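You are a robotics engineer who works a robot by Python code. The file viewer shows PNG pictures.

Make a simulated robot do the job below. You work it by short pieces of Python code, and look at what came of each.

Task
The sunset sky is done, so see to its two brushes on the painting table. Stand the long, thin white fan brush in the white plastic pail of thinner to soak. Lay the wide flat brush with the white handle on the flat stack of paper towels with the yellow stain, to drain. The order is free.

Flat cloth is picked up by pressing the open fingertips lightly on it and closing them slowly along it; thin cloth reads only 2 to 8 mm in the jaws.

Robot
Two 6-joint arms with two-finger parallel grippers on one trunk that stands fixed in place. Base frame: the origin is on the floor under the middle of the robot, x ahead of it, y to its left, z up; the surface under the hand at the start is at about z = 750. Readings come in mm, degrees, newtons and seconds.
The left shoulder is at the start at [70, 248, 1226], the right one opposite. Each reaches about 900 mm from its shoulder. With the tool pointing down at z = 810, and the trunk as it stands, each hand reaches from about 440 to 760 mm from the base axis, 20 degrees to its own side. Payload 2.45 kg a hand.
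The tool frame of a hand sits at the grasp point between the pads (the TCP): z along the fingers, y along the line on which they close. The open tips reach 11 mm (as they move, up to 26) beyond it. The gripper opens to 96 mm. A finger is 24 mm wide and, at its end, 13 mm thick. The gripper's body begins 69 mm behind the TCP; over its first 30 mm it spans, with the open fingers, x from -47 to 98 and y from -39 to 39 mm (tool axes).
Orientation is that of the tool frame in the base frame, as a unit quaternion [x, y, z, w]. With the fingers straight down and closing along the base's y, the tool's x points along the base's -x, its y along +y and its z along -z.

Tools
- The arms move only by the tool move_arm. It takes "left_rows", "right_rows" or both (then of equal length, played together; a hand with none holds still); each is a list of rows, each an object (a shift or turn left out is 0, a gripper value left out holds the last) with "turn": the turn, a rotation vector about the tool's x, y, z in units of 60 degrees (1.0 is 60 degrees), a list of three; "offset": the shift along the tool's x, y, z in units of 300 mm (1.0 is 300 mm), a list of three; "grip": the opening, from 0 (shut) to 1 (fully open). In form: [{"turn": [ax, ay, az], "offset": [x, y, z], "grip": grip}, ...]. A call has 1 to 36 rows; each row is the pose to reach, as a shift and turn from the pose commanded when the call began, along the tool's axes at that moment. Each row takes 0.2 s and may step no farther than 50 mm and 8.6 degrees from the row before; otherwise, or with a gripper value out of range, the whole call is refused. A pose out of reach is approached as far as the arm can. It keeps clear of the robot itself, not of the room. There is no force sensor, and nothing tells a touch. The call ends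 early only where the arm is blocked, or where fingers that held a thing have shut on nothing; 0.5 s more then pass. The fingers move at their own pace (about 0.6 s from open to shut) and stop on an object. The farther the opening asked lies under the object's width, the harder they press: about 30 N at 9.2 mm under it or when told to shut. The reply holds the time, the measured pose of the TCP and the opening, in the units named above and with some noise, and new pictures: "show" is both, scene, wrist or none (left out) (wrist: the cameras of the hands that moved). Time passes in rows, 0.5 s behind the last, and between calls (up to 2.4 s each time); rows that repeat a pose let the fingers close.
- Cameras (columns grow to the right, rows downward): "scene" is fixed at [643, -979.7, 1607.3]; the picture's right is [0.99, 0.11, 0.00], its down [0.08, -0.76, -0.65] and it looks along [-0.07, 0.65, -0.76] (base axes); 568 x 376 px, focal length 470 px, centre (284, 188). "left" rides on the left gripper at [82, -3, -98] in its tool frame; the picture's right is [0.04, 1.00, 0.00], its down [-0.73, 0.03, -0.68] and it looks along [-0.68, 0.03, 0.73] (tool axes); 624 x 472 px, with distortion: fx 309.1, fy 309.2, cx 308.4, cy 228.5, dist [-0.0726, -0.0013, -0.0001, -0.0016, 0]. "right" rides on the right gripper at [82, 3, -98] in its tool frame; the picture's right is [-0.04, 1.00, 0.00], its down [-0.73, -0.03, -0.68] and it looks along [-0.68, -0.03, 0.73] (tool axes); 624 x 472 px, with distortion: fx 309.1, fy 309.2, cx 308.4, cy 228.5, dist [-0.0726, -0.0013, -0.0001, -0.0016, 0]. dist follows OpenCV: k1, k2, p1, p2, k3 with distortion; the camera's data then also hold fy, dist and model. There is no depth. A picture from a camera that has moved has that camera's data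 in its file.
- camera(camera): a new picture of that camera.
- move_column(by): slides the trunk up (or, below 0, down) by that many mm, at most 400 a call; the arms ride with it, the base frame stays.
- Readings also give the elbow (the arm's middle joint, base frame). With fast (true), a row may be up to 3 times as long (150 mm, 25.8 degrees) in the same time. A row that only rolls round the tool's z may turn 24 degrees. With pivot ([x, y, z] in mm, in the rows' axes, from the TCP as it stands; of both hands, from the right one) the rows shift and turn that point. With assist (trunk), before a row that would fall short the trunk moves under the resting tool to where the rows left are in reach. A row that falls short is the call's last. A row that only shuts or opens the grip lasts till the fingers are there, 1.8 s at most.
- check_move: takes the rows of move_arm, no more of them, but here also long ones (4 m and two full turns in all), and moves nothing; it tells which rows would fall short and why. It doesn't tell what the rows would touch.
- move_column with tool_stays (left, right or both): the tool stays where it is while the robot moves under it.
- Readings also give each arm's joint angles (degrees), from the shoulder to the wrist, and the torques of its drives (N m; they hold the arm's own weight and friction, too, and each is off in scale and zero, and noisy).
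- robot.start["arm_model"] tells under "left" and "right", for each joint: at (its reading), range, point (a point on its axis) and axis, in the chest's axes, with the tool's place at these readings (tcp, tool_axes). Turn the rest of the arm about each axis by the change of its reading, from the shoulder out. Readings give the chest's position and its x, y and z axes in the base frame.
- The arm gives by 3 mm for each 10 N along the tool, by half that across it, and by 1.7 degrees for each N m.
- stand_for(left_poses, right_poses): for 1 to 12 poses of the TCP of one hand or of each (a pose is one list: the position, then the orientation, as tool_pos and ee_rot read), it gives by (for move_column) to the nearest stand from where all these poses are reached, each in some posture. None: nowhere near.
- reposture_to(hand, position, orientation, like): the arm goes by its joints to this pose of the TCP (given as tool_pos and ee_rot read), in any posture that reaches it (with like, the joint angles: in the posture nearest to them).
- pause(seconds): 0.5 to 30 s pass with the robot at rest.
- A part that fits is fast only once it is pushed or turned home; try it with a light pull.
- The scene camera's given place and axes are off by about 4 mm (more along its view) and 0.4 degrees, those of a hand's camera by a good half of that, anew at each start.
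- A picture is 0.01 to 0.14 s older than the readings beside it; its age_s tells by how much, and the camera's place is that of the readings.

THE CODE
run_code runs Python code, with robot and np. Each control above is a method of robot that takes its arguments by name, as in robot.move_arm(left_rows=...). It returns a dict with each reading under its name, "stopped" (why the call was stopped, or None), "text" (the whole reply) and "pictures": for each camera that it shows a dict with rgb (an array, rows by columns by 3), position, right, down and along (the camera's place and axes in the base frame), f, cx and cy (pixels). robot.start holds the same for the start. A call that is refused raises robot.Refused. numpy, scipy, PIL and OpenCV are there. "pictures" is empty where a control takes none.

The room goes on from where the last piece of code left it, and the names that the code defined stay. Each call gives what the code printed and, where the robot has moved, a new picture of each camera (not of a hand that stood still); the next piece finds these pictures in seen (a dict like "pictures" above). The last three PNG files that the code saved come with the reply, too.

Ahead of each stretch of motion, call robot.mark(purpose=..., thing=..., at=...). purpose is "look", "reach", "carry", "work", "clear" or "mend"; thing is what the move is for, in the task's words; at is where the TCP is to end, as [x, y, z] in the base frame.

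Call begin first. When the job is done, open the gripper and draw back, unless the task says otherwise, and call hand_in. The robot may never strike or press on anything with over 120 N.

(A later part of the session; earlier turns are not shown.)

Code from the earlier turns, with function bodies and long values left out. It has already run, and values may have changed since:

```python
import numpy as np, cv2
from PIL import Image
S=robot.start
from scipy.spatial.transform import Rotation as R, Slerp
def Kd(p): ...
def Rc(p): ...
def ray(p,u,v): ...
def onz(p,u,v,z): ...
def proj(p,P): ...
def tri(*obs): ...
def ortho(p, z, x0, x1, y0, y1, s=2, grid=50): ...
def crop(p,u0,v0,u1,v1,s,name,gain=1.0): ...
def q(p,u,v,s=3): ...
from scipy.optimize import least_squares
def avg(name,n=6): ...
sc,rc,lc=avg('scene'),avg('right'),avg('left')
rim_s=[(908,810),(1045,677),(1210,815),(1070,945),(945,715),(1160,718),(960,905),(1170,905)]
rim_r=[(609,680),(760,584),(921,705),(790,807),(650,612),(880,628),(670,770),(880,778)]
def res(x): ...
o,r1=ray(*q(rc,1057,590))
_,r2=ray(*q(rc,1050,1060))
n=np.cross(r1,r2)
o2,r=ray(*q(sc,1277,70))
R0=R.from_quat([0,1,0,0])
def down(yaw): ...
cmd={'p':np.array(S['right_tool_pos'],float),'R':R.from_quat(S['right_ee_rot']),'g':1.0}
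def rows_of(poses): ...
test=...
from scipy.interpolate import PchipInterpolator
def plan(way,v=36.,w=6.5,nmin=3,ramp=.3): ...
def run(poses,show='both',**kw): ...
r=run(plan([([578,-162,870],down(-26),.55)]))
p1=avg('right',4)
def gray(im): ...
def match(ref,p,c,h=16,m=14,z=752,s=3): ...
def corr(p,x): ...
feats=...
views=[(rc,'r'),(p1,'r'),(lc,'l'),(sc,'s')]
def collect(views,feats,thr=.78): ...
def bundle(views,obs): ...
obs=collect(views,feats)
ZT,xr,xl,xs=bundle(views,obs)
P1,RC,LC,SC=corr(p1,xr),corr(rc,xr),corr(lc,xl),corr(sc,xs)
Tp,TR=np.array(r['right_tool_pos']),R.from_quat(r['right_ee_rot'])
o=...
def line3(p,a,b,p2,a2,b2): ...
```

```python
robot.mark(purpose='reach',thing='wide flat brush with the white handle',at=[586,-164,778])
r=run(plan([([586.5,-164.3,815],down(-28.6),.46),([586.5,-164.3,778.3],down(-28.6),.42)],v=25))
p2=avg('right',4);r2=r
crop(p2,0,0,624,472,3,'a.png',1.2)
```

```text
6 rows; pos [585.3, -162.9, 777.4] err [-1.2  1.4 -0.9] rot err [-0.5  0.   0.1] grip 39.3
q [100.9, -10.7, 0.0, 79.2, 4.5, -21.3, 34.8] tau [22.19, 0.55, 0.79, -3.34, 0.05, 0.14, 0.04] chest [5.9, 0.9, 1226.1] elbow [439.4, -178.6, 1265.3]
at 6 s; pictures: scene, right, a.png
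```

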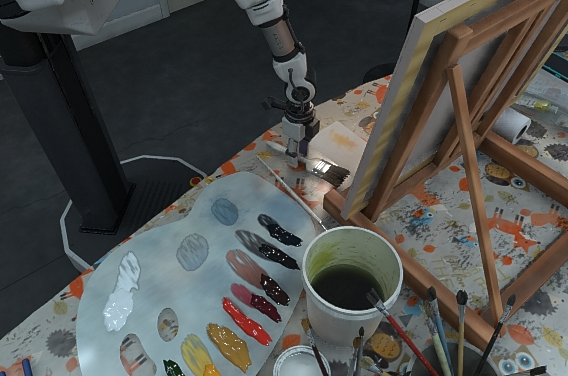

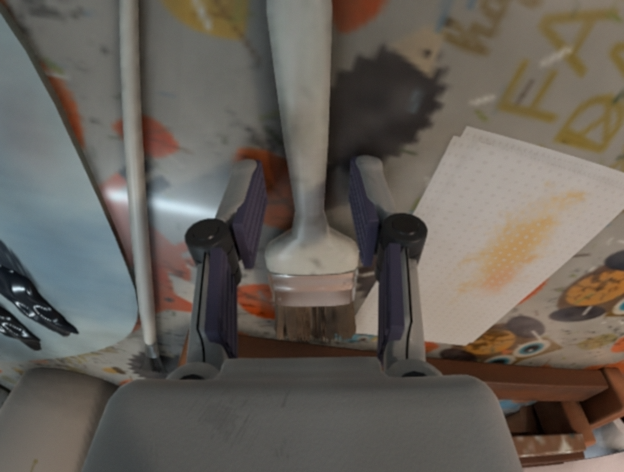

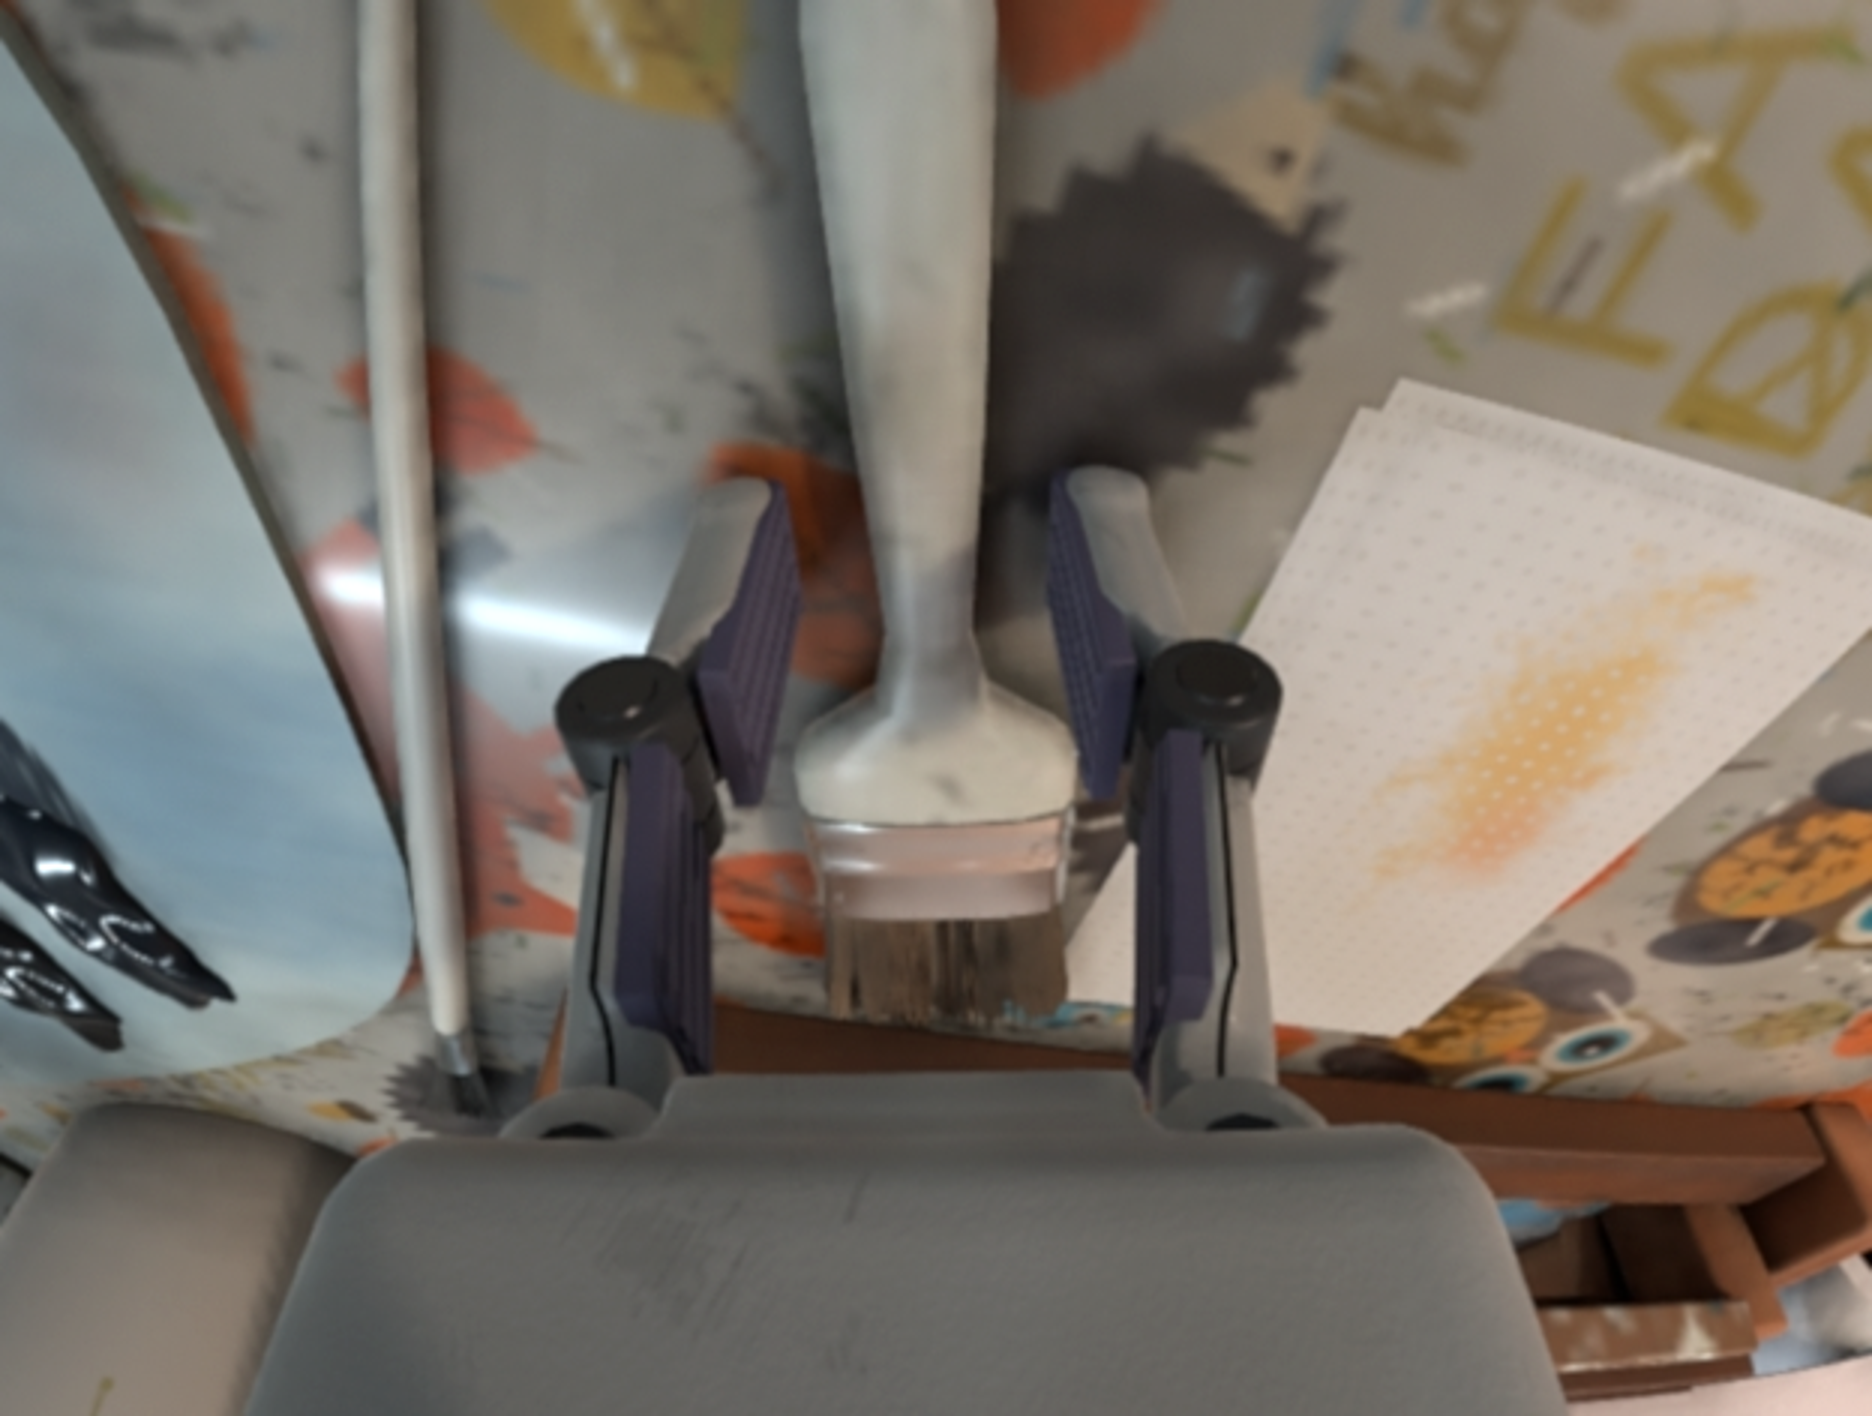

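```python
r=run([(cmd['p'],cmd['R'],0.0)])
views=[(rc,'r'),(p1,'r'),(lc,'l'),(sc,'s'),(p2,'r')]
obs=collect(views,feats);ZT,xr,xl,xs=bundle(views,obs)
P1,P2,RC,LC,SC=corr(p1,xr),corr(p2,xr),corr(rc,xr),corr(lc,xl),corr(sc,xs)
def lq(u,v): return (LC,(u+.5)/7-.5,(v+.5)/7-.5)
print('hedgehog eye',tri(q(P1,1160,104),q(P2,1279,353),lq(592,165)))
print('towel low corner',tri(q(P1,1241,252),q(P2,1402,378),lq(675,337)))
print('towel top corner',tri(q(P1,1217,272),q(P2,1360,407),lq(648,346)))
print('towel c2',tri(q(P1,1636,390),lq(1108,668),q(RC,1621,471)))
print('towel c3',tri(q(P2,1400,1037),lq(815,1115)))
print('towel c4',tri(q(P1,1012,768),lq(428,858)))
print('stain',tri(q(P1,1490,413),q(P2,1740,585),lq(945,630)))
print('ferrule top mid',tri(q(P1,932,658),q(P2,945,919),lq(315,648)))
print('bristle end',onz(*q(P1,925,762),760),onz(*q(P2,950,1015),760))
Image.fromarray(ortho(P2,754,480,820,-430,0,3)).save('b.png')
```

```text
1 rows; pos [585.4, -162.8, 777.6] err [-1.1  1.5 -0.7] rot err [-0.5  0.   0.1] grip 15.6
q [100.9, -10.7, 0.0, 79.2, 4.4, -21.5, 34.9] tau [21.51, 0.3, 0.83, -3.98, -0.04, 0.02, 0.1] chest [5.9, 0.8, 1226.1] elbow [438.1, -178.3, 1267.1]
table z 748.9018517356344 +- 2.1507995215480578 
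r [ 0.43  0.29  2.4   0.14  0.09 -0.24] 
l [ 1.68  0.91 -0.83 -0.    0.06 -0.14] 
s [ 0.1   0.84  0.97 -0.35 -0.06  0.08] rms 0.2724865837645224
hedgehog eye (array([ 565.9, -100.5,  757.8]), [7.6, 15.0, 8.3])
towel low corner (array([598.1, -91.2, 748.6]), [0.5, 0.3, 0.3])
towel top corner (array([599.6, -97.8, 749.4]), [0.4, 0.1, 0.5])
towel c2 (array([675.4,  -7.5, 748.8]), [0.5, 0.1, 0.5])
towel c3 (array([ 805.4, -130.3,  748.9]), [1.6, 1.6])
towel c4 (array([ 723.8, -205.9,  755. ]), [0.4, 0.4])
stain (array([664.8, -44.8, 750.9]), [1.0, 0.3, 0.8])
ferrule top mid (array([ 663.6, -204.5,  762.9]), [1.1, 1.0, 0.6])
bristle end [ 703.3 -228.3  760. ] [ 707.5 -228.1  760. ]
at 7 s; pictures: scene, right, b.png
```

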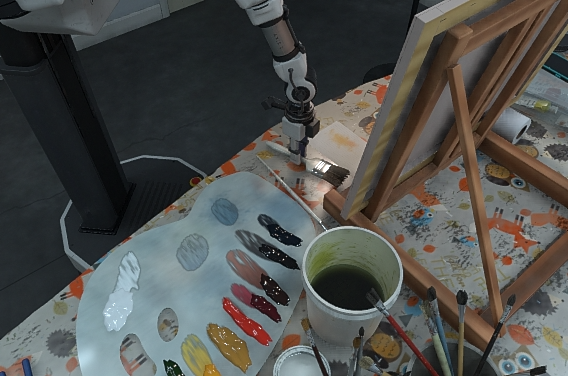

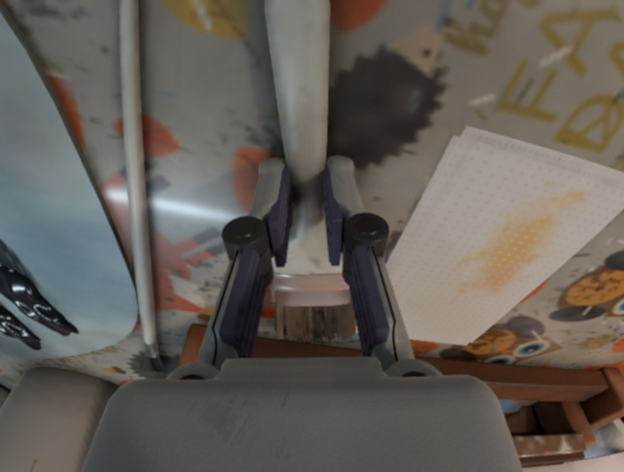

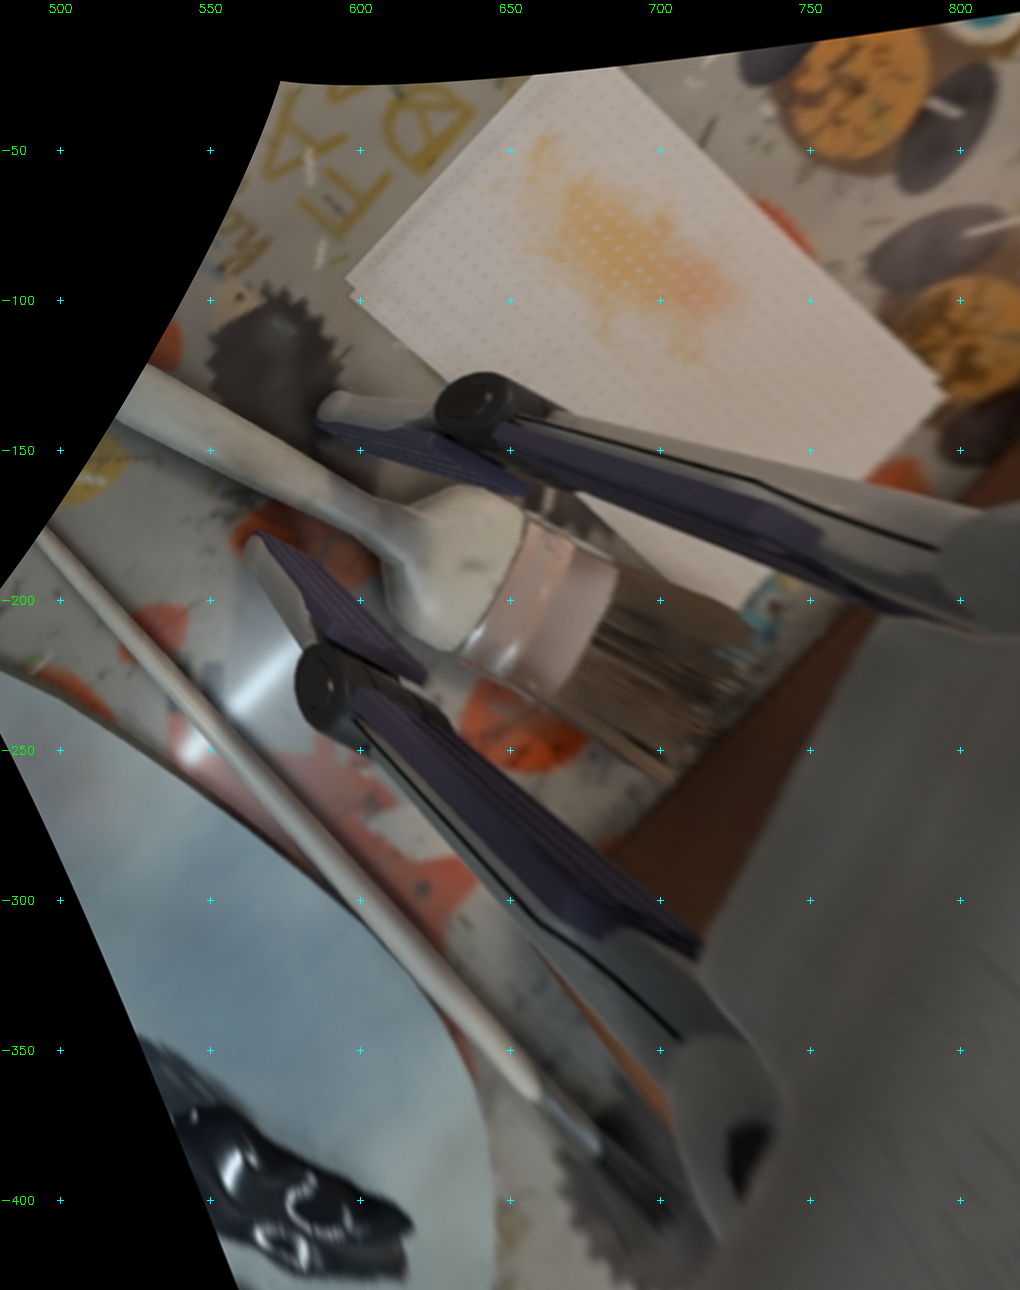

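```python
robot.mark(purpose='carry',thing='wide flat brush with the white handle',at=[654,-66,780])
r=run(plan([([586.5,-162,805],down(-29),0),([620,-114,820],down(-36),0),([654.5,-67.5,797],down(-42.6),0)],v=22))
p3=avg('right',4)
crop(p3,0,0,624,472,2,'a.png',1.2)
```

```text
9 rows; pos [653.7, -66.4, 796.8] err [-0.8  1.1 -0.2] rot err [-0.3 -0.   0. ] grip 15.6
q [93.9, -17.9, 0.0, 52.0, 1.2, -41.5, 59.5] tau [24.17, 0.02, 1.2, -6.01, 0.06, 0.02, 0.02] chest [6.3, 1.2, 1226.1] elbow [426.0, -132.9, 1221.2]
at 9 s; pictures: scene, right, a.png
```

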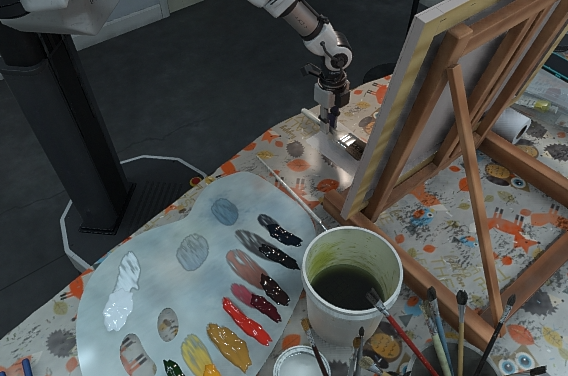

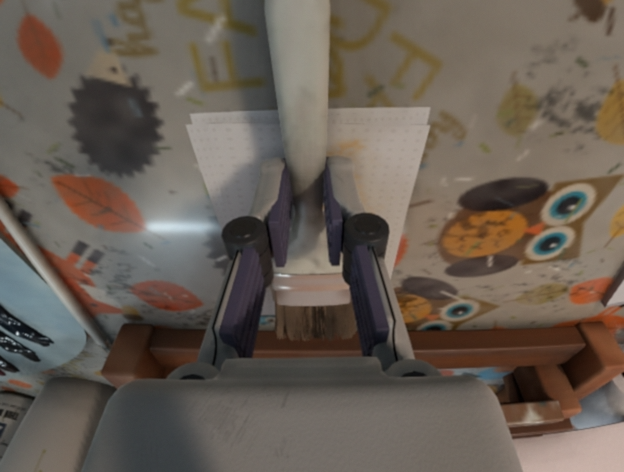

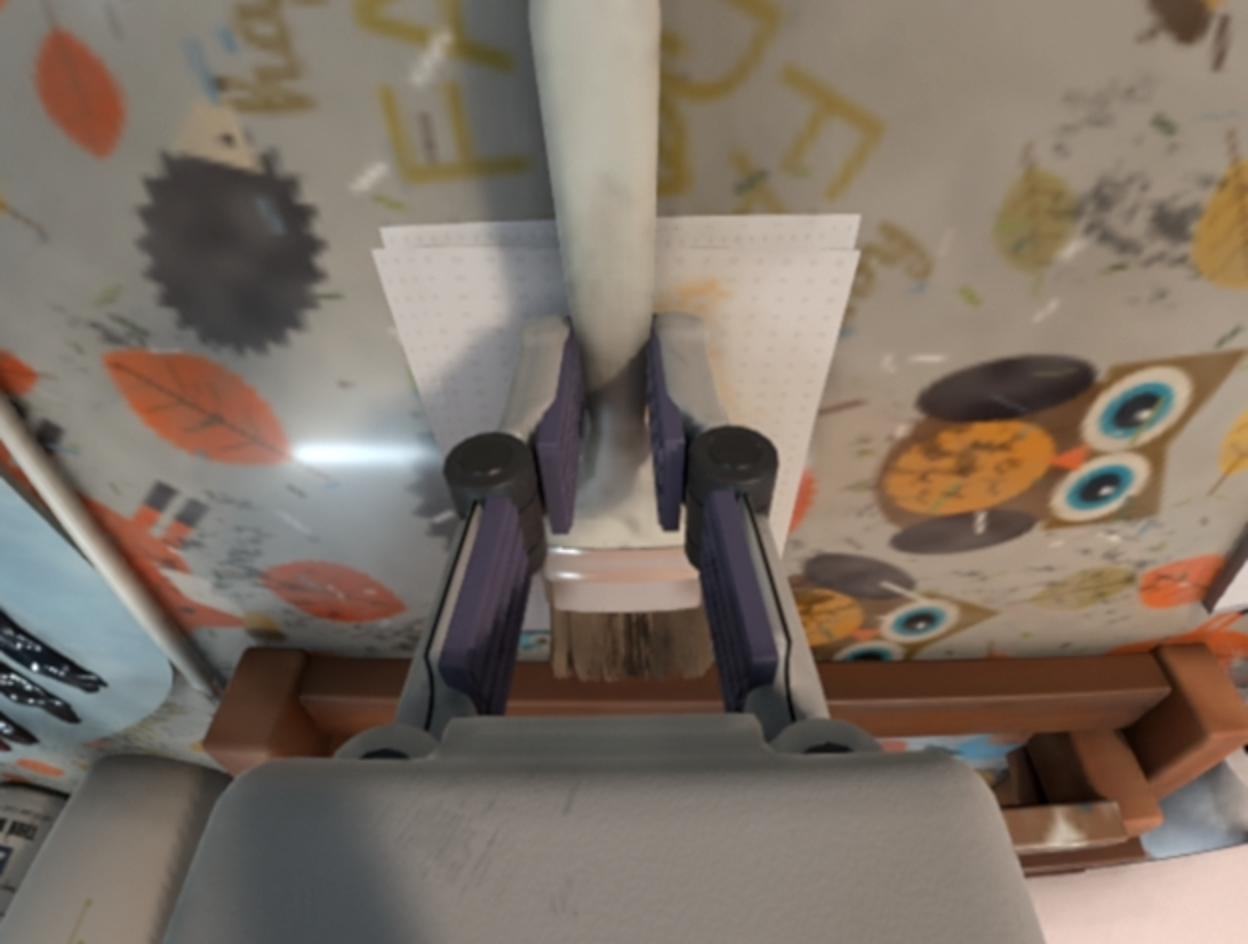

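```python
P3=corr(p3,xr)
print('towel low',tri(q(P1,1241,252),q(P2,1402,378),q(P3,380,228,2)))
print('towel top',tri(q(P1,1217,272),q(P2,1360,407),q(P3,372,251,2)))
print('hedgehog eye',tri(q(P1,1160,104),q(P2,1279,156),q(P3,228,138,2)))
print('stain',tri(q(P1,1490,413),q(P2,1740,585),q(P3,712,290,2)))
print('fan',line3(P2,q(0,386,20)[1:],q(0,448,1020)[1:],LC,(82/7-.5,0),(0,182/7-.5)))
print('fan',line3(P2,q(0,386,20)[1:],q(0,448,1020)[1:],RC,(320+1265/7-.5,30+148/7-.5),(320+370/7-.5,30+848/7-.5)))
print('fan',line3(P2,q(0,386,20)[1:],q(0,448,1020)[1:],P3,q(0,5,418,2)[1:],q(0,180,650,2)[1:]))
A=onz(*q(P2,386,20),753);B=onz(*q(P2,448,1020),754);dF=(B-A)/np.linalg.norm(B-A);nF=np.array([dF[1],-dF[0],0])
tipF=onz(*q(P2,482,1115),753);print(A,B,tipF,np.degrees(np.arctan2(dF[1],dF[0])), onz(RC,320+180/7-.5,30+990/7-.5,753))
for uv in((10,55),(100,190),(160,305),(215,430),(270,550),(330,680)):
    P=onz(*q(P2,*uv),753);print('palette edge: from bristle tip %.0f, gap %.1f'%((tipF-P)@dF,(P-A)@nF))
for (u0,u1,v) in((358,414,20),(363,421,200),(370,430,400),(385,443,600),(405,457,850)):
    o,d0=ray(*q(P2,u0,v));_,d1=ray(*q(P2,u1,v));P=onz(*q(P2,(u0+u1)/2,v),753)
    n0=np.cross(d0,dF);n0/=np.linalg.norm(n0);n1=np.cross(d1,dF);n1/=np.linalg.norm(n1)
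    print('s %.0f dia %.1f'%((tipF-P)@dF,abs((P-o)@n0)+abs((P-o)@n1)))
def res(x):
    return [np.hypot(*(onz(*q(p,u,v),x[2])[:2]-x[:2]))-x[3] for p,L in((SC,rim_s),(RC,rim_r)) for u,v in L]
f=least_squares(res,[710,-560,920,80]); print('rim',f.x,np.array(f.fun));pail=f.x
for uv in((170,905),(240,888),(330,905),(420,955),(448,995)): P=onz(*q(P1,*uv),749);print('pail foot',P,np.hypot(*(P[:2]-pail[:2])))
```

```text
towel low (array([598.6, -91.5, 748.7]), [1.0, 0.5, 1.3])
towel top (array([600.3, -98. , 748.8]), [0.9, 0.5, 1.4])
hedgehog eye (array([561.8, -98.1, 747.5]), [0.9, 0.4, 1.3])
stain (array([665.8, -44.7, 750.6]), [1.7, 0.3, 2.0])
fan [[ 497.2 -172.4  768. ]
 [ 835.6 -671.6  594.8]]
fan [[ 494.4 -179.7  752.8]
 [ 649.8 -351.4  757.5]]
fan [[ 493.9 -181.1  749.8]
 [ 657.5 -364.6  750.8]]
[ 494.4 -179.6  753. ] [ 653.8 -358.2  754. ] [ 705.6 -405.6  753. ] -48.265554946925384 [ 699.1 -403.9  753. ]
palette edge: from bristle tip 296, gap 47.8
palette edge: from bristle tip 281, gap 38.2
palette edge: from bristle tip 266, gap 32.6
palette edge: from bristle tip 248, gap 27.9
palette edge: from bristle tip 227, gap 22.6
palette edge: from bristle tip 199, gap 16.0
s 309 dia 5.8
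s 289 dia 6.6
s 261 dia 7.8
s 223 dia 8.9
s 150 dia 10.4
rim [ 710.4 -563.6  920.5   83.6] [ 0.3  1.3  0.2  1.9  0.1  1.7  1.7 -1.   0.9 -1.8 -0.5  0.3 -1.1 -0.5
 -2.6 -1.1]
pail foot [ 644.8 -575.8  749. ] 66.71885968765999
pail foot [ 651.3 -530.9  749. ] 67.56270543466817
pail foot [ 677.6 -503.6  749. ] 68.40386565512246
pail foot [ 723.6 -498.9  749. ] 66.0615164850085
pail foot [ 755.4 -515.8  749. ] 65.60534245627163
at 9 s; pictures: none, as the robot has not moved
```

```python
robot.mark(purpose='carry',thing='wide flat brush with the white handle',at=[654,-66,780])
r=run(plan([([654.5,-67.5,780.3],down(-42.6),0)],v=14))
robot.mark(purpose='clear',thing='wide flat brush with the white handle',at=[654,-66,780])
r=run([(cmd['p'],cmd['R'],.38)])
G=A+dF*((tipF-A)@dF-250);print(G)
robot.mark(purpose='reach',thing='long, thin white fan brush',at=[float(G[0]),float(G[1]),776])
r=run(plan([([653,-69,818],down(-42.6),.38),([600,-140,838],down(-45.5),.3),([G[0]+1,G[1]-1,805],down(-48.2),.21)],v=30))
p4=avg('right',4);s4=avg('scene',4);r4=r
crop(p4,0,0,624,472,3,'a.png',1.2);crop(s4,240,80,420,240,7,'b.png',1.1)
```

```text
4 rows; pos [654.3, -67.1, 781.0] err [-0.2  0.4  0.7] rot err [-0.4 -0.1  0. ] grip 15.6
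q [90.9, -17.6, 0.0, 48.9, -0.1, -41.7, 60.2] tau [23.92, 0.45, 1.09, -5.84, 0.04, 0.08, 0.05] chest [6.2, 1.3, 1226.1] elbow [428.8, -135.3, 1201.6]
1 rows; pos [653.9, -66.0, 781.2] err [-0.6  1.5  0.9] rot err [-0.4  0.   0. ] grip 36.5
q [91.0, -17.6, 0.0, 49.0, -0.2, -41.8, 60.2] tau [23.33, -0.65, 0.84, -5.8, -0.06, 0.04, 0.09] chest [6.1, 1.3, 1226.1] elbow [429.1, -132.5, 1199.5]
[ 533.9 -223.8  753.2]
11 rows; pos [533.2, -223.2, 804.9] err [-1.7  1.6 -0.1] rot err [ 0.2 -0.1 -0.1] grip 19.6
q [108.1, -3.7, 0.0, 96.6, 6.2, -11.0, 45.7] tau [20.92, -0.11, 1.18, -3.05, -0.04, -0.05, 0.1] chest [5.8, 0.7, 1226.1] elbow [436.5, -226.5, 1314.1]
at 13 s; pictures: scene, right, a.png, b.png
```

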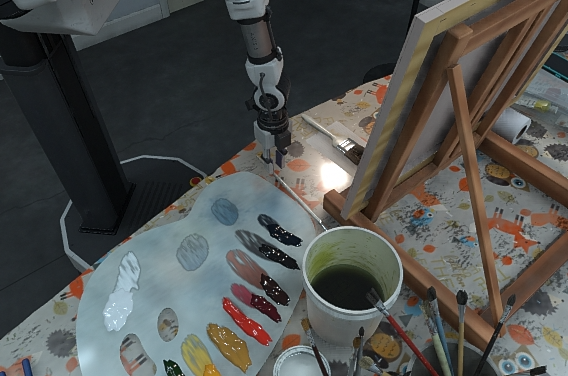

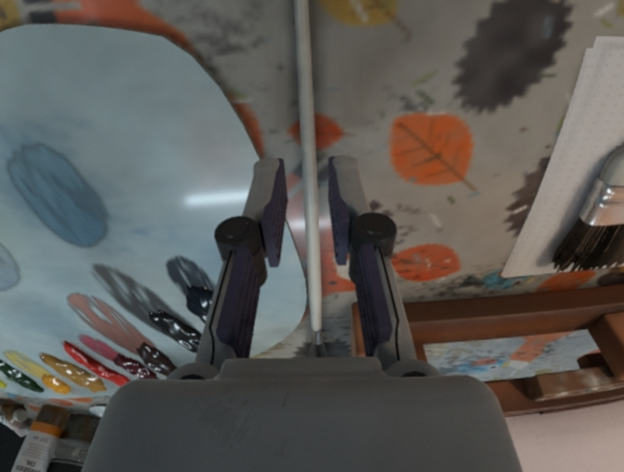

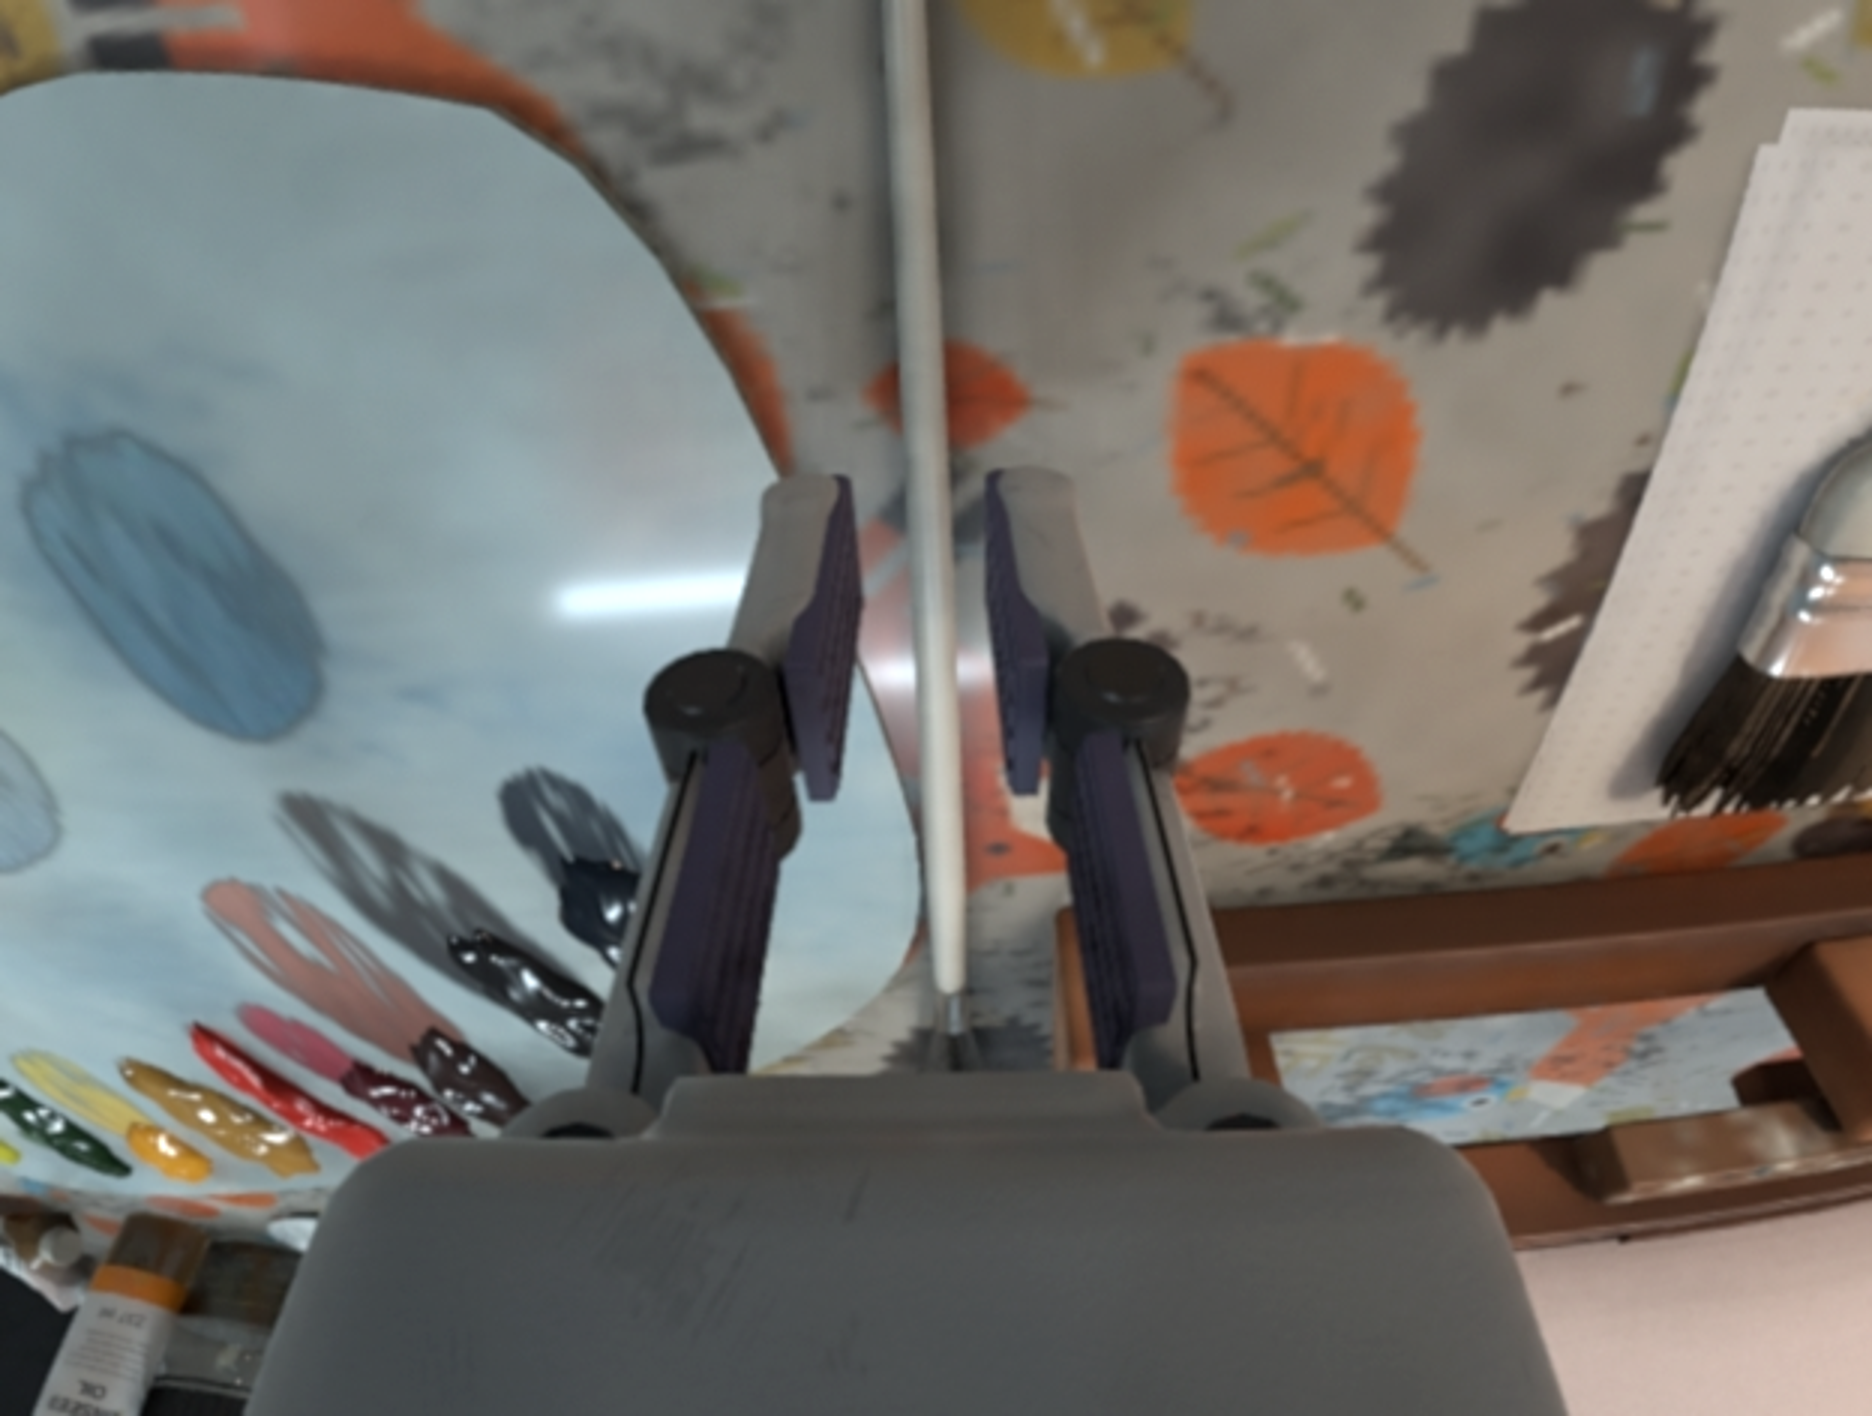

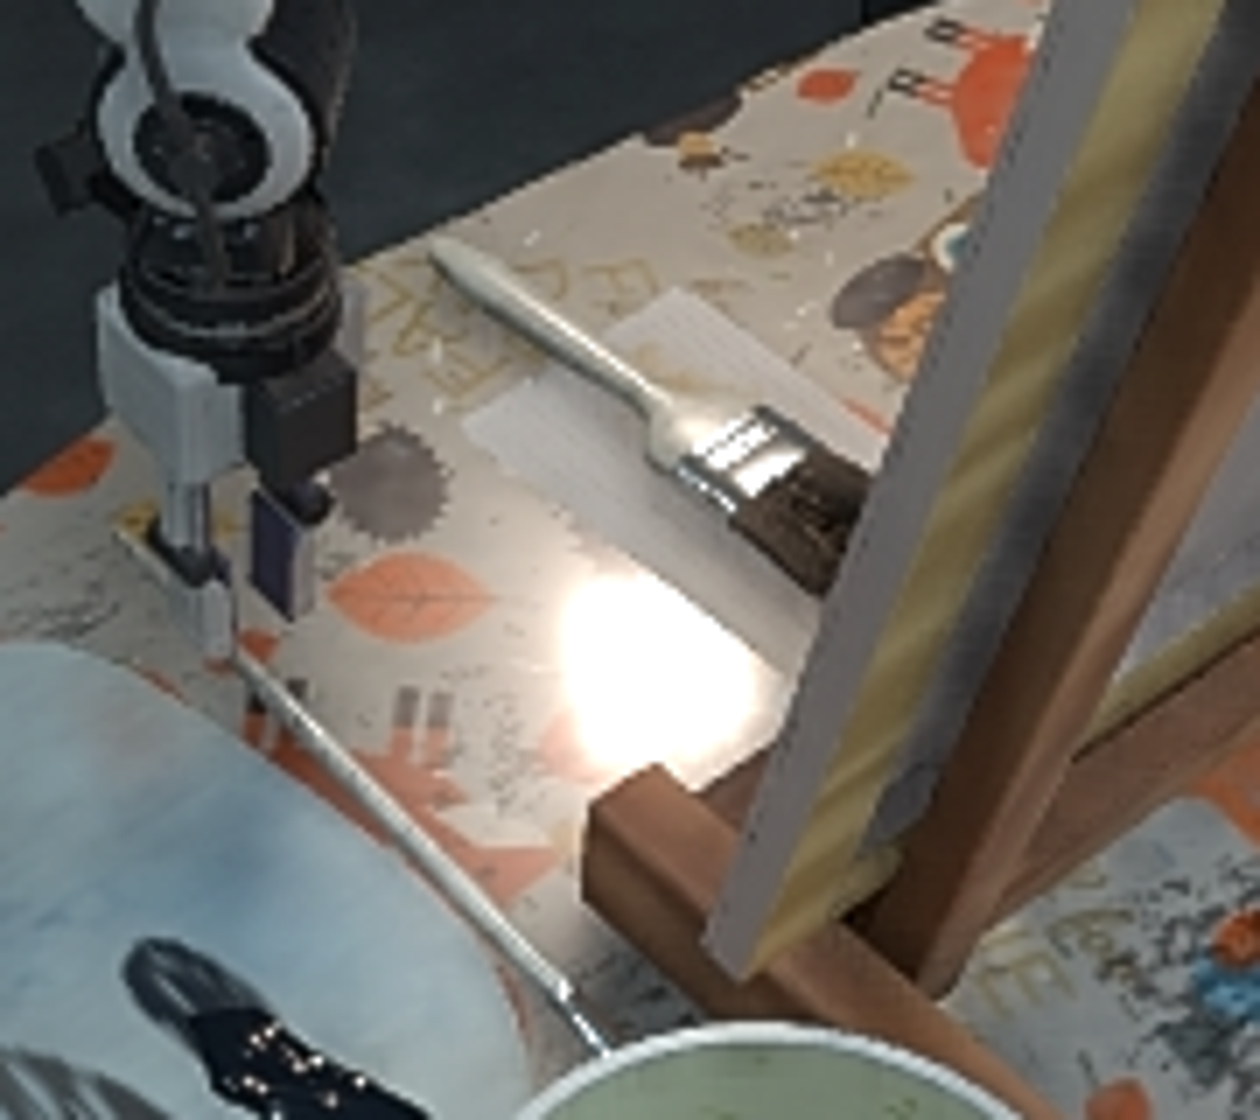

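```python
P4=corr(p4,xr)
L=line3(P4,q(0,906,20)[1:],q(0,950,980)[1:],P2,q(0,386,20)[1:],q(0,448,1020)[1:]);print('fan',L)
print('spot',tri(q(P4,841,203),q(P2,313,150),q(P1,571,66)))
print('spot2',tri(q(P4,1571,388),q(P1,1070,405),q(P3,346,384,2)))
print('ferrule start',tri(q(P4,951,992),q(P2,450,1034),(RC,320+362/7-.5,30+855/7-.5),(SC,240+640/8-.5,110+893/8-.5)))
print('ferrule end',tri(q(P4,955,1033),q(P2,461,1074),(RC,320+275/7-.5,30+917/7-.5)))
Tp,TR=np.array(r4['right_tool_pos']),R.from_quat(r4['right_ee_rot'])
print('in tool',TR.inv().apply(L-Tp))
for (u,v) in((846,474),(864,602),(990,470),(985,598)):
    o,d=ray(*q(P4,u,v));o=TR.inv().apply(o-Tp);d=TR.inv().apply(d);print('tip',o+d*((11 if v<550 else -11)-o[0])/d[0])
tipT=np.array([-249.,0,22])
def brush_pose(tip,lean_az,lean,head):
    a,l,h=np.radians([lean_az,lean,head])
    x=np.array([np.cos(a)*np.sin(l),np.sin(a)*np.sin(l),np.cos(l)])
    z=np.array([np.cos(h),np.sin(h),0]);z[2]=-(x@z)/x[2];z/=np.linalg.norm(z)
    Rr=R.from_matrix(np.c_[x,np.cross(z,x),z]);return np.array(tip,float)-Rr.apply(tipT),Rr
AM=S['arm_model']['right'];chest=np.array([5.9,.8,1226.1]);CA=np.array(S['chest axes']).T
def fk(qq):
    Rm=np.eye(3);t=np.zeros(3);pts=[]
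    for i in range(7):
        p=np.array(AM['point'][i]);pts.append(Rm@p+t)
        Ri=R.from_rotvec(np.array(AM['axis'][i])*np.radians(qq[i]-AM['at'][i])).as_matrix()
        t=t+Rm@(p-Ri@p);Rm=Rm@Ri
    return chest+CA@(Rm@AM['tcp']+t),R.from_matrix(CA@Rm@np.array(AM['tool_axes']).T),[chest+CA@a for a in pts]
def ik(p,Rr,q0):
    def e(x):
        a,b,_=fk(x);return np.r_[a-p,200*(b*Rr.inv()).as_rotvec(),.001*(x-q0)]
    f=least_squares(e,q0);return f.x,np.linalg.norm(f.fun[:6])
C=pail[:2]
for az,hd in((-135,-48),(-120,-48),(-120,-55),(-150,-55)):
    qq=np.array(r4['right_joint angles'],float);print(az,hd)
    way=[([534,-224,830],down(-48),0),(*brush_pose([*(C+[-15,5]),950],az,8,hd),0),(*brush_pose([*C,755],az,24,hd),0)]
    ps=plan(way)
    for i,(p,Rr,g) in enumerate(ps):
        qq,e=ik(p,Rr,qq)
        if i%4==3 or i==len(ps)-1: pts=fk(qq)[2];print(' ',p,qq,round(e,1),'elb',pts[3],'wr',pts[5])
```

```text
fan [[ 490.1 -176.6  750.2]
 [ 653.3 -357.3  754.5]]
spot (array([ 497.8, -202.2,  746.7]), [0.4, 0.1, 0.4])
spot2 (array([ 616.4, -140.9,  747.3]), [0.2, 1.0, 1.2])
ferrule start (array([ 653.4, -356.6,  758.8]), [0.3, 1.4, 1.2, 1.8])
ferrule end (array([ 675. , -379. ,  756.3]), [0.7, 1.1, 0.6])
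in tool [[  63.4   -1.4   54.8]
 [-180.1    0.3   50.1]]
tip [ 11.  -12.1  23. ]
tip [-11.  -11.1  21.1]
tip [11.   8.8 23. ]
tip [-11.    8.2  21.3]
-135 -48
  [ 536.5 -229.3  881.5] [116.4  -7.    0.   95.5  -9.1 -28.4  51.8] 0.0 elb [ 419.9 -200.4 1364.4] wr [ 559.8 -200.2 1084.7]
  [ 550.8 -260.2  965.2] [121.3  -9.8   0.   88.5 -21.9 -52.3  42.8] 0.0 elb [ 404.5 -181.7 1392.2] wr [ 598.7 -174.8 1147.1]
  [ 573.6 -311.7 1039.3] [123.2  -9.5   0.   83.3 -37.8 -67.9  28.9] 0.0 elb [ 399.  -183.9 1403.6] wr [ 621.9 -172.8 1184.5]
  [ 600.3 -375.5 1101.7] [125.   -6.4   0.   83.6 -58.5 -74.   14.9] 0.0 elb [ 395.8 -203.8 1415. ] wr [ 624.4 -196.4 1201.8]
  [ 626.  -443.5 1150.2] [127.5  -0.1   0.   89.1 -84.4 -74.3   4.4] 0.0 elb [ 389.  -245.6 1430.6] wr [ 606.5 -245.5 1206. ]
  [ 646.2 -507.3 1182.4] [ 130.7   10.8    0.    96.6 -115.1  -74.6   -4.7] 0.0 elb [ 371.9 -316.7 1443.7] wr [ 572.1 -315.6 1203.5]
  [ 655.9 -559.  1196.4] [ 135.1   26.6    0.   102.6 -148.2  -73.8  -19.5] 0.0 elb [ 331.3 -414.3 1442.3] wr [ 527.2 -397.3 1199.1]
  [ 644.9 -595.4 1118.8] [ 126.5   34.3   -0.   100.8 -160.9  -76.    -8.9] 0.0 elb [ 340.  -457.6 1386.1] wr [ 506.7 -441.8 1122. ]
  [ 624.1 -618.9  983. ] [ 105.9   33.4   -0.    91.5 -164.1  -79.6   12.4] 0.0 elb [ 382.1 -452.9 1282.6] wr [ 485.9 -465.4  987.8]
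-120 -48
  [ 536.6 -229.1  881.6] [116.4  -6.9  -0.   95.6  -8.9 -28.2  51.4] 0.0 elb [ 419.8 -200.8 1364.7] wr [ 559.6 -200.6 1084.9]
  [ 551.7 -259.3  965.4] [121.4  -9.8  -0.   88.5 -21.6 -51.9  42. ] 0.0 elb [ 404.2 -182.1 1392.9] wr [ 598.8 -175.4 1148.2]
  [ 575.9 -310.  1039.7] [123.4  -9.4  -0.   83.  -37.2 -67.5  27.6] 0.0 elb [ 398.6 -184.3 1404.5] wr [ 622.9 -173.  1187. ]
  [ 604.1 -373.4 1102.2] [125.1  -6.4  -0.   82.9 -57.7 -73.4  13.1] 0.0 elb [ 395.3 -204.1 1415.9] wr [ 627.  -196.3 1206.1]
  [ 631.4 -441.9 1150.7] [127.7  -0.   -0.   88.  -83.2 -73.1   2. ] 0.0 elb [ 388.3 -245.7 1431.6] wr [ 610.9 -245.6 1211.9]
  [ 652.7 -507.7 1183.1] [ 131.    10.8   -0.    95.2 -113.8  -72.3   -7.2] 0.0 elb [ 370.9 -316.6 1445.1] wr [ 578.1 -317.1 1210.9]
  [ 663.1 -563.3 1197.1] [ 135.4   26.6   -0.   100.7 -146.6  -70.3  -21.5] 0.0 elb [ 330.1 -414.2 1443.7] wr [ 534.6 -401.8 1207.3]
  [ 657.3 -605.9 1120.5] [ 127.8   34.5   -0.    97.7 -158.1  -68.5  -12.7] 0.0 elb [ 335.6 -458.8 1391.8] wr [ 520.1 -452.6 1139.4]
  [ 645.2 -635.1  985.5] [ 108.6   34.4   -0.    87.7 -162.6  -67.9    7.4] 0.0 elb [ 375.6 -458.5 1295.8] wr [ 508.3 -483.  1013.7]
-120 -55
  [ 536.9 -229.5  883. ] [116.5  -6.6   0.   95.2  -8.1 -29.   50.2] 0.0 elb [ 420.  -202.8 1365.1] wr [ 561.7 -202.4 1086.3]
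  [ 553.2 -261.8  969. ] [121.2  -8.9   0.   87.1 -20.6 -54.   39.7] 0.0 elb [ 405.6 -188.  1392.2] wr [ 605.4 -180.7 1151.7]
  [ 579.2 -315.4 1045.1] [122.7  -8.1   0.   80.2 -36.2 -70.7  23.9] 0.0 elb [ 401.8 -193.1 1401.3] wr [ 634.2 -181.3 1192.3]
  [ 609.  -381.8 1108.7] [124.   -4.9   0.   78.9 -56.5 -76.8   7.4] 0.0 elb [ 399.6 -214.1 1410.2] wr [ 641.8 -206.3 1212.5]
  [ 637.1 -452.5 1157.1] [126.5   1.3   0.   83.5 -81.3 -75.4  -5.4] 0.0 elb [ 392.3 -254.2 1425.1] wr [ 627.1 -255.6 1218.6]
  [ 657.8 -518.9 1187.7] [ 130.    11.4    0.    91.1 -110.8  -72.5  -14.9] 0.0 elb [ 374.1 -320.  1439.5] wr [ 593.1 -324.8 1216.3]
  [ 665.5 -572.4 1197.6] [ 134.3   25.6    0.    97.7 -141.8  -69.6  -26.8] 0.0 elb [ 336.  -408.3 1441.1] wr [ 547.3 -403.4 1210.5]
  [ 655.9 -614.1 1078.7] [ 121.3   30.6    0.    92.5 -147.9  -67.5   -9.6] 0.0 elb [ 364.5 -437.4 1367.6] wr [ 539.3 -446.2 1108.5]
  [ 647.4 -633.6  986.5] [ 108.8   30.9    0.    85.6 -150.5  -65.2    2.9] 0.0 elb [ 387.1 -439.1 1301. ] wr [ 531.  -467.3 1024.8]
-150 -55
  [ 536.6 -229.9  882.9] [116.4  -6.7  -0.   95.   -8.5 -29.4  51. ] 0.0 elb [ 420.1 -202.2 1364.5] wr [ 562.2 -201.7 1085.9]
  [ 551.4 -264.   968.6] [120.9  -8.9  -0.   86.9 -21.3 -54.8  41.2] 0.0 elb [ 406.4 -187.7 1390.5] wr [ 605.6 -180.2 1149.5]
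  [ 574.9 -319.7 1044.5] [122.3  -8.   -0.   80.6 -37.4 -71.7  26.2] 0.0 elb [ 403.  -193.3 1399.1] wr [ 632.6 -181.9 1187.1]
  [ 601.9 -387.1 1107.8] [123.7  -4.8  -0.   80.1 -58.3 -78.1  10.8] 0.0 elb [ 400.8 -214.7 1408.2] wr [ 637.4 -207.7 1203.8]
  [ 627.2 -456.2 1155.9] [126.1   1.3  -0.   85.6 -83.7 -77.8  -0.9] 0.0 elb [ 393.7 -254.8 1422.8] wr [ 619.3 -256.  1206.3]
  [ 645.9 -516.9 1186.3] [ 129.5   11.2   -0.    93.9 -113.6  -76.9  -10. ] 0.0 elb [ 376.2 -319.2 1436.7] wr [ 582.1 -321.  1201.3]
  [ 652.7 -559.3 1196. ] [ 133.5   24.8   -0.   101.5 -144.4  -76.6  -22. ] 0.0 elb [ 340.9 -403.4 1438.7] wr [ 534.2 -390.1 1193.3]
  [ 628.9 -585.7 1074.8] [ 117.7   28.5   -0.    98.9 -151.7  -83.9    0. ] 0.0 elb [ 379.  -425.  1352.3] wr [ 510.4 -416.6 1068.6]
  [ 610.1 -596.2  981.6] [ 103.4   27.4   -0.    92.4 -152.2  -86.6   14. ] 0.0 elb [ 403.7 -418.8 1273.6] wr [ 491.7 -427.1  973.6]
at 13 s; pictures: none, as the robot has not moved
```

```python
rs=[robot.camera(camera='right') for _ in range(8)]
print(rs[0].keys())
print(np.array([a['right_tool_pos'] for a in rs]))
cp=np.mean([R.from_quat(a['right_ee_rot']).inv().apply(a['pictures']['right']['position']-np.array(a['right_tool_pos'])) for a in rs],0)
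cR=R.concatenate([R.from_quat(a['right_ee_rot']).inv()*R.from_matrix(Rc(a['pictures']['right'])) for a in rs]).mean()
print(cp)
def tool_of(p):
    Rr=R.from_matrix(Rc(p))*cR.inv();return p['position']-Rr.apply(cp),Rr
def intool(p):
    p2=dict(p);p2['position']=cp;p2['right'],p2['down'],p2['along']=cR.as_matrix().T;return p2
for p in(rc,p1,p2,p3,p4): print(tool_of(p)[0])
for T in(intool(p4),corr(intool(p4),xr)):
  for name,pts in(('96',((560,541),(606,650),(1283,517),(1243,655))),('54',((724,487),(759,610),(1108,477),(1092,600))),('20',((846,474),(864,602),(990,470),(985,598)))):
    out=[]
    for (u,v) in pts:
        o,d=ray(*q(T,u,v));out.append(o+d*((12 if v<560 else -12)-o[0])/d[0])
    print(name,*out)
crop(p4,230,130,390,290,9,'a.png',1.4)
crop(rc,395,155,525,305,9,'b.png',1.8)
crop(sc,135,20,225,140,11,'c.png',1.3)
```

```text
dict_keys(['stopped', 'text', 'taken', 'pictures'])
Traceback (most recent call last):
  File "code13", line 4, in <module>
    print(np.array([a['right_tool_pos'] for a in rs]))
                    ~^^^^^^^^^^^^^^^^^^
KeyError: 'right_tool_pos'
at 13 s; pictures: none, as the robot has not moved
```

```python
rs=[S,r2,r4]
cps=[R.from_quat(a['right_ee_rot']).inv().apply(a['pictures']['right']['position']-np.array(a['right_tool_pos'])) for a in rs];print(cps);cp=np.mean(cps,0)
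cR=R.concatenate([R.from_quat(a['right_ee_rot']).inv()*R.from_matrix(Rc(a['pictures']['right'])) for a in rs]).mean()
def tool_of(p):
    Rr=R.from_matrix(Rc(p))*cR.inv();return p['position']-Rr.apply(cp),Rr
def intool(p):
    p2=dict(p);p2['position']=cp;p2['right'],p2['down'],p2['along']=cR.as_matrix().T;return p2
for p in(rc,p1,p2,p3,p4): print(tool_of(p)[0])
for T in(intool(p4),corr(intool(p4),xr)):
  for name,pts in(('96',((560,541),(606,650),(1283,517),(1243,655))),('54',((724,487),(759,610),(1108,477),(1092,600))),('20',((846,474),(864,602),(990,470),(985,598)))):
    out=[]
    for (u,v) in pts:
        o,d=ray(*q(T,u,v));out.append(o+d*((12 if v<560 else -12)-o[0])/d[0])
    print(name,*out)
crop(p4,230,130,390,290,9,'a.png',1.4)
crop(rc,395,155,525,305,9,'b.png',1.8)
crop(sc,135,20,225,140,11,'c.png',1.3)
```

```text
[array([ 81.8,   3.1, -97.7]), array([ 81.9,   2.6, -98.8]), array([ 81.1,   1.8, -98. ])]
[ 446.7 -468.1 1186. ]
[ 576.5 -160.   869.6]
[ 584.9 -162.4  777.8]
[655.2 -66.5 796.7]
[ 533.2 -224.2  804.9]
96 [ 12.  -51.1   8.9] [-12.  -52.4  13.7] [12.  48.5  8.9] [-12.   47.3   7.9]
54 [ 12.  -30.1  21.5] [-12.  -28.8  22.7] [12.  26.2 20.6] [-12.   26.   22.6]
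20 [ 12.  -12.1  23.9] [-12.  -11.5  23.9] [12.   9.2 23.6] [-12.    8.5  24. ]
96 [ 12.  -49.2   7.7] [-12.  -50.7  13.2] [12.  48.   8.5] [-12.   47.2   8.2]
54 [ 12.  -28.8  20.3] [-12.  -27.7  22.3] [12.  26.2 19.9] [-12.   26.2  22.5]
20 [ 12.  -11.3  22.8] [-12.  -10.7  23.6] [12.   9.5 22.7] [-12.    9.   23.8]
at 13 s; pictures: a.png, b.png, c.png
```

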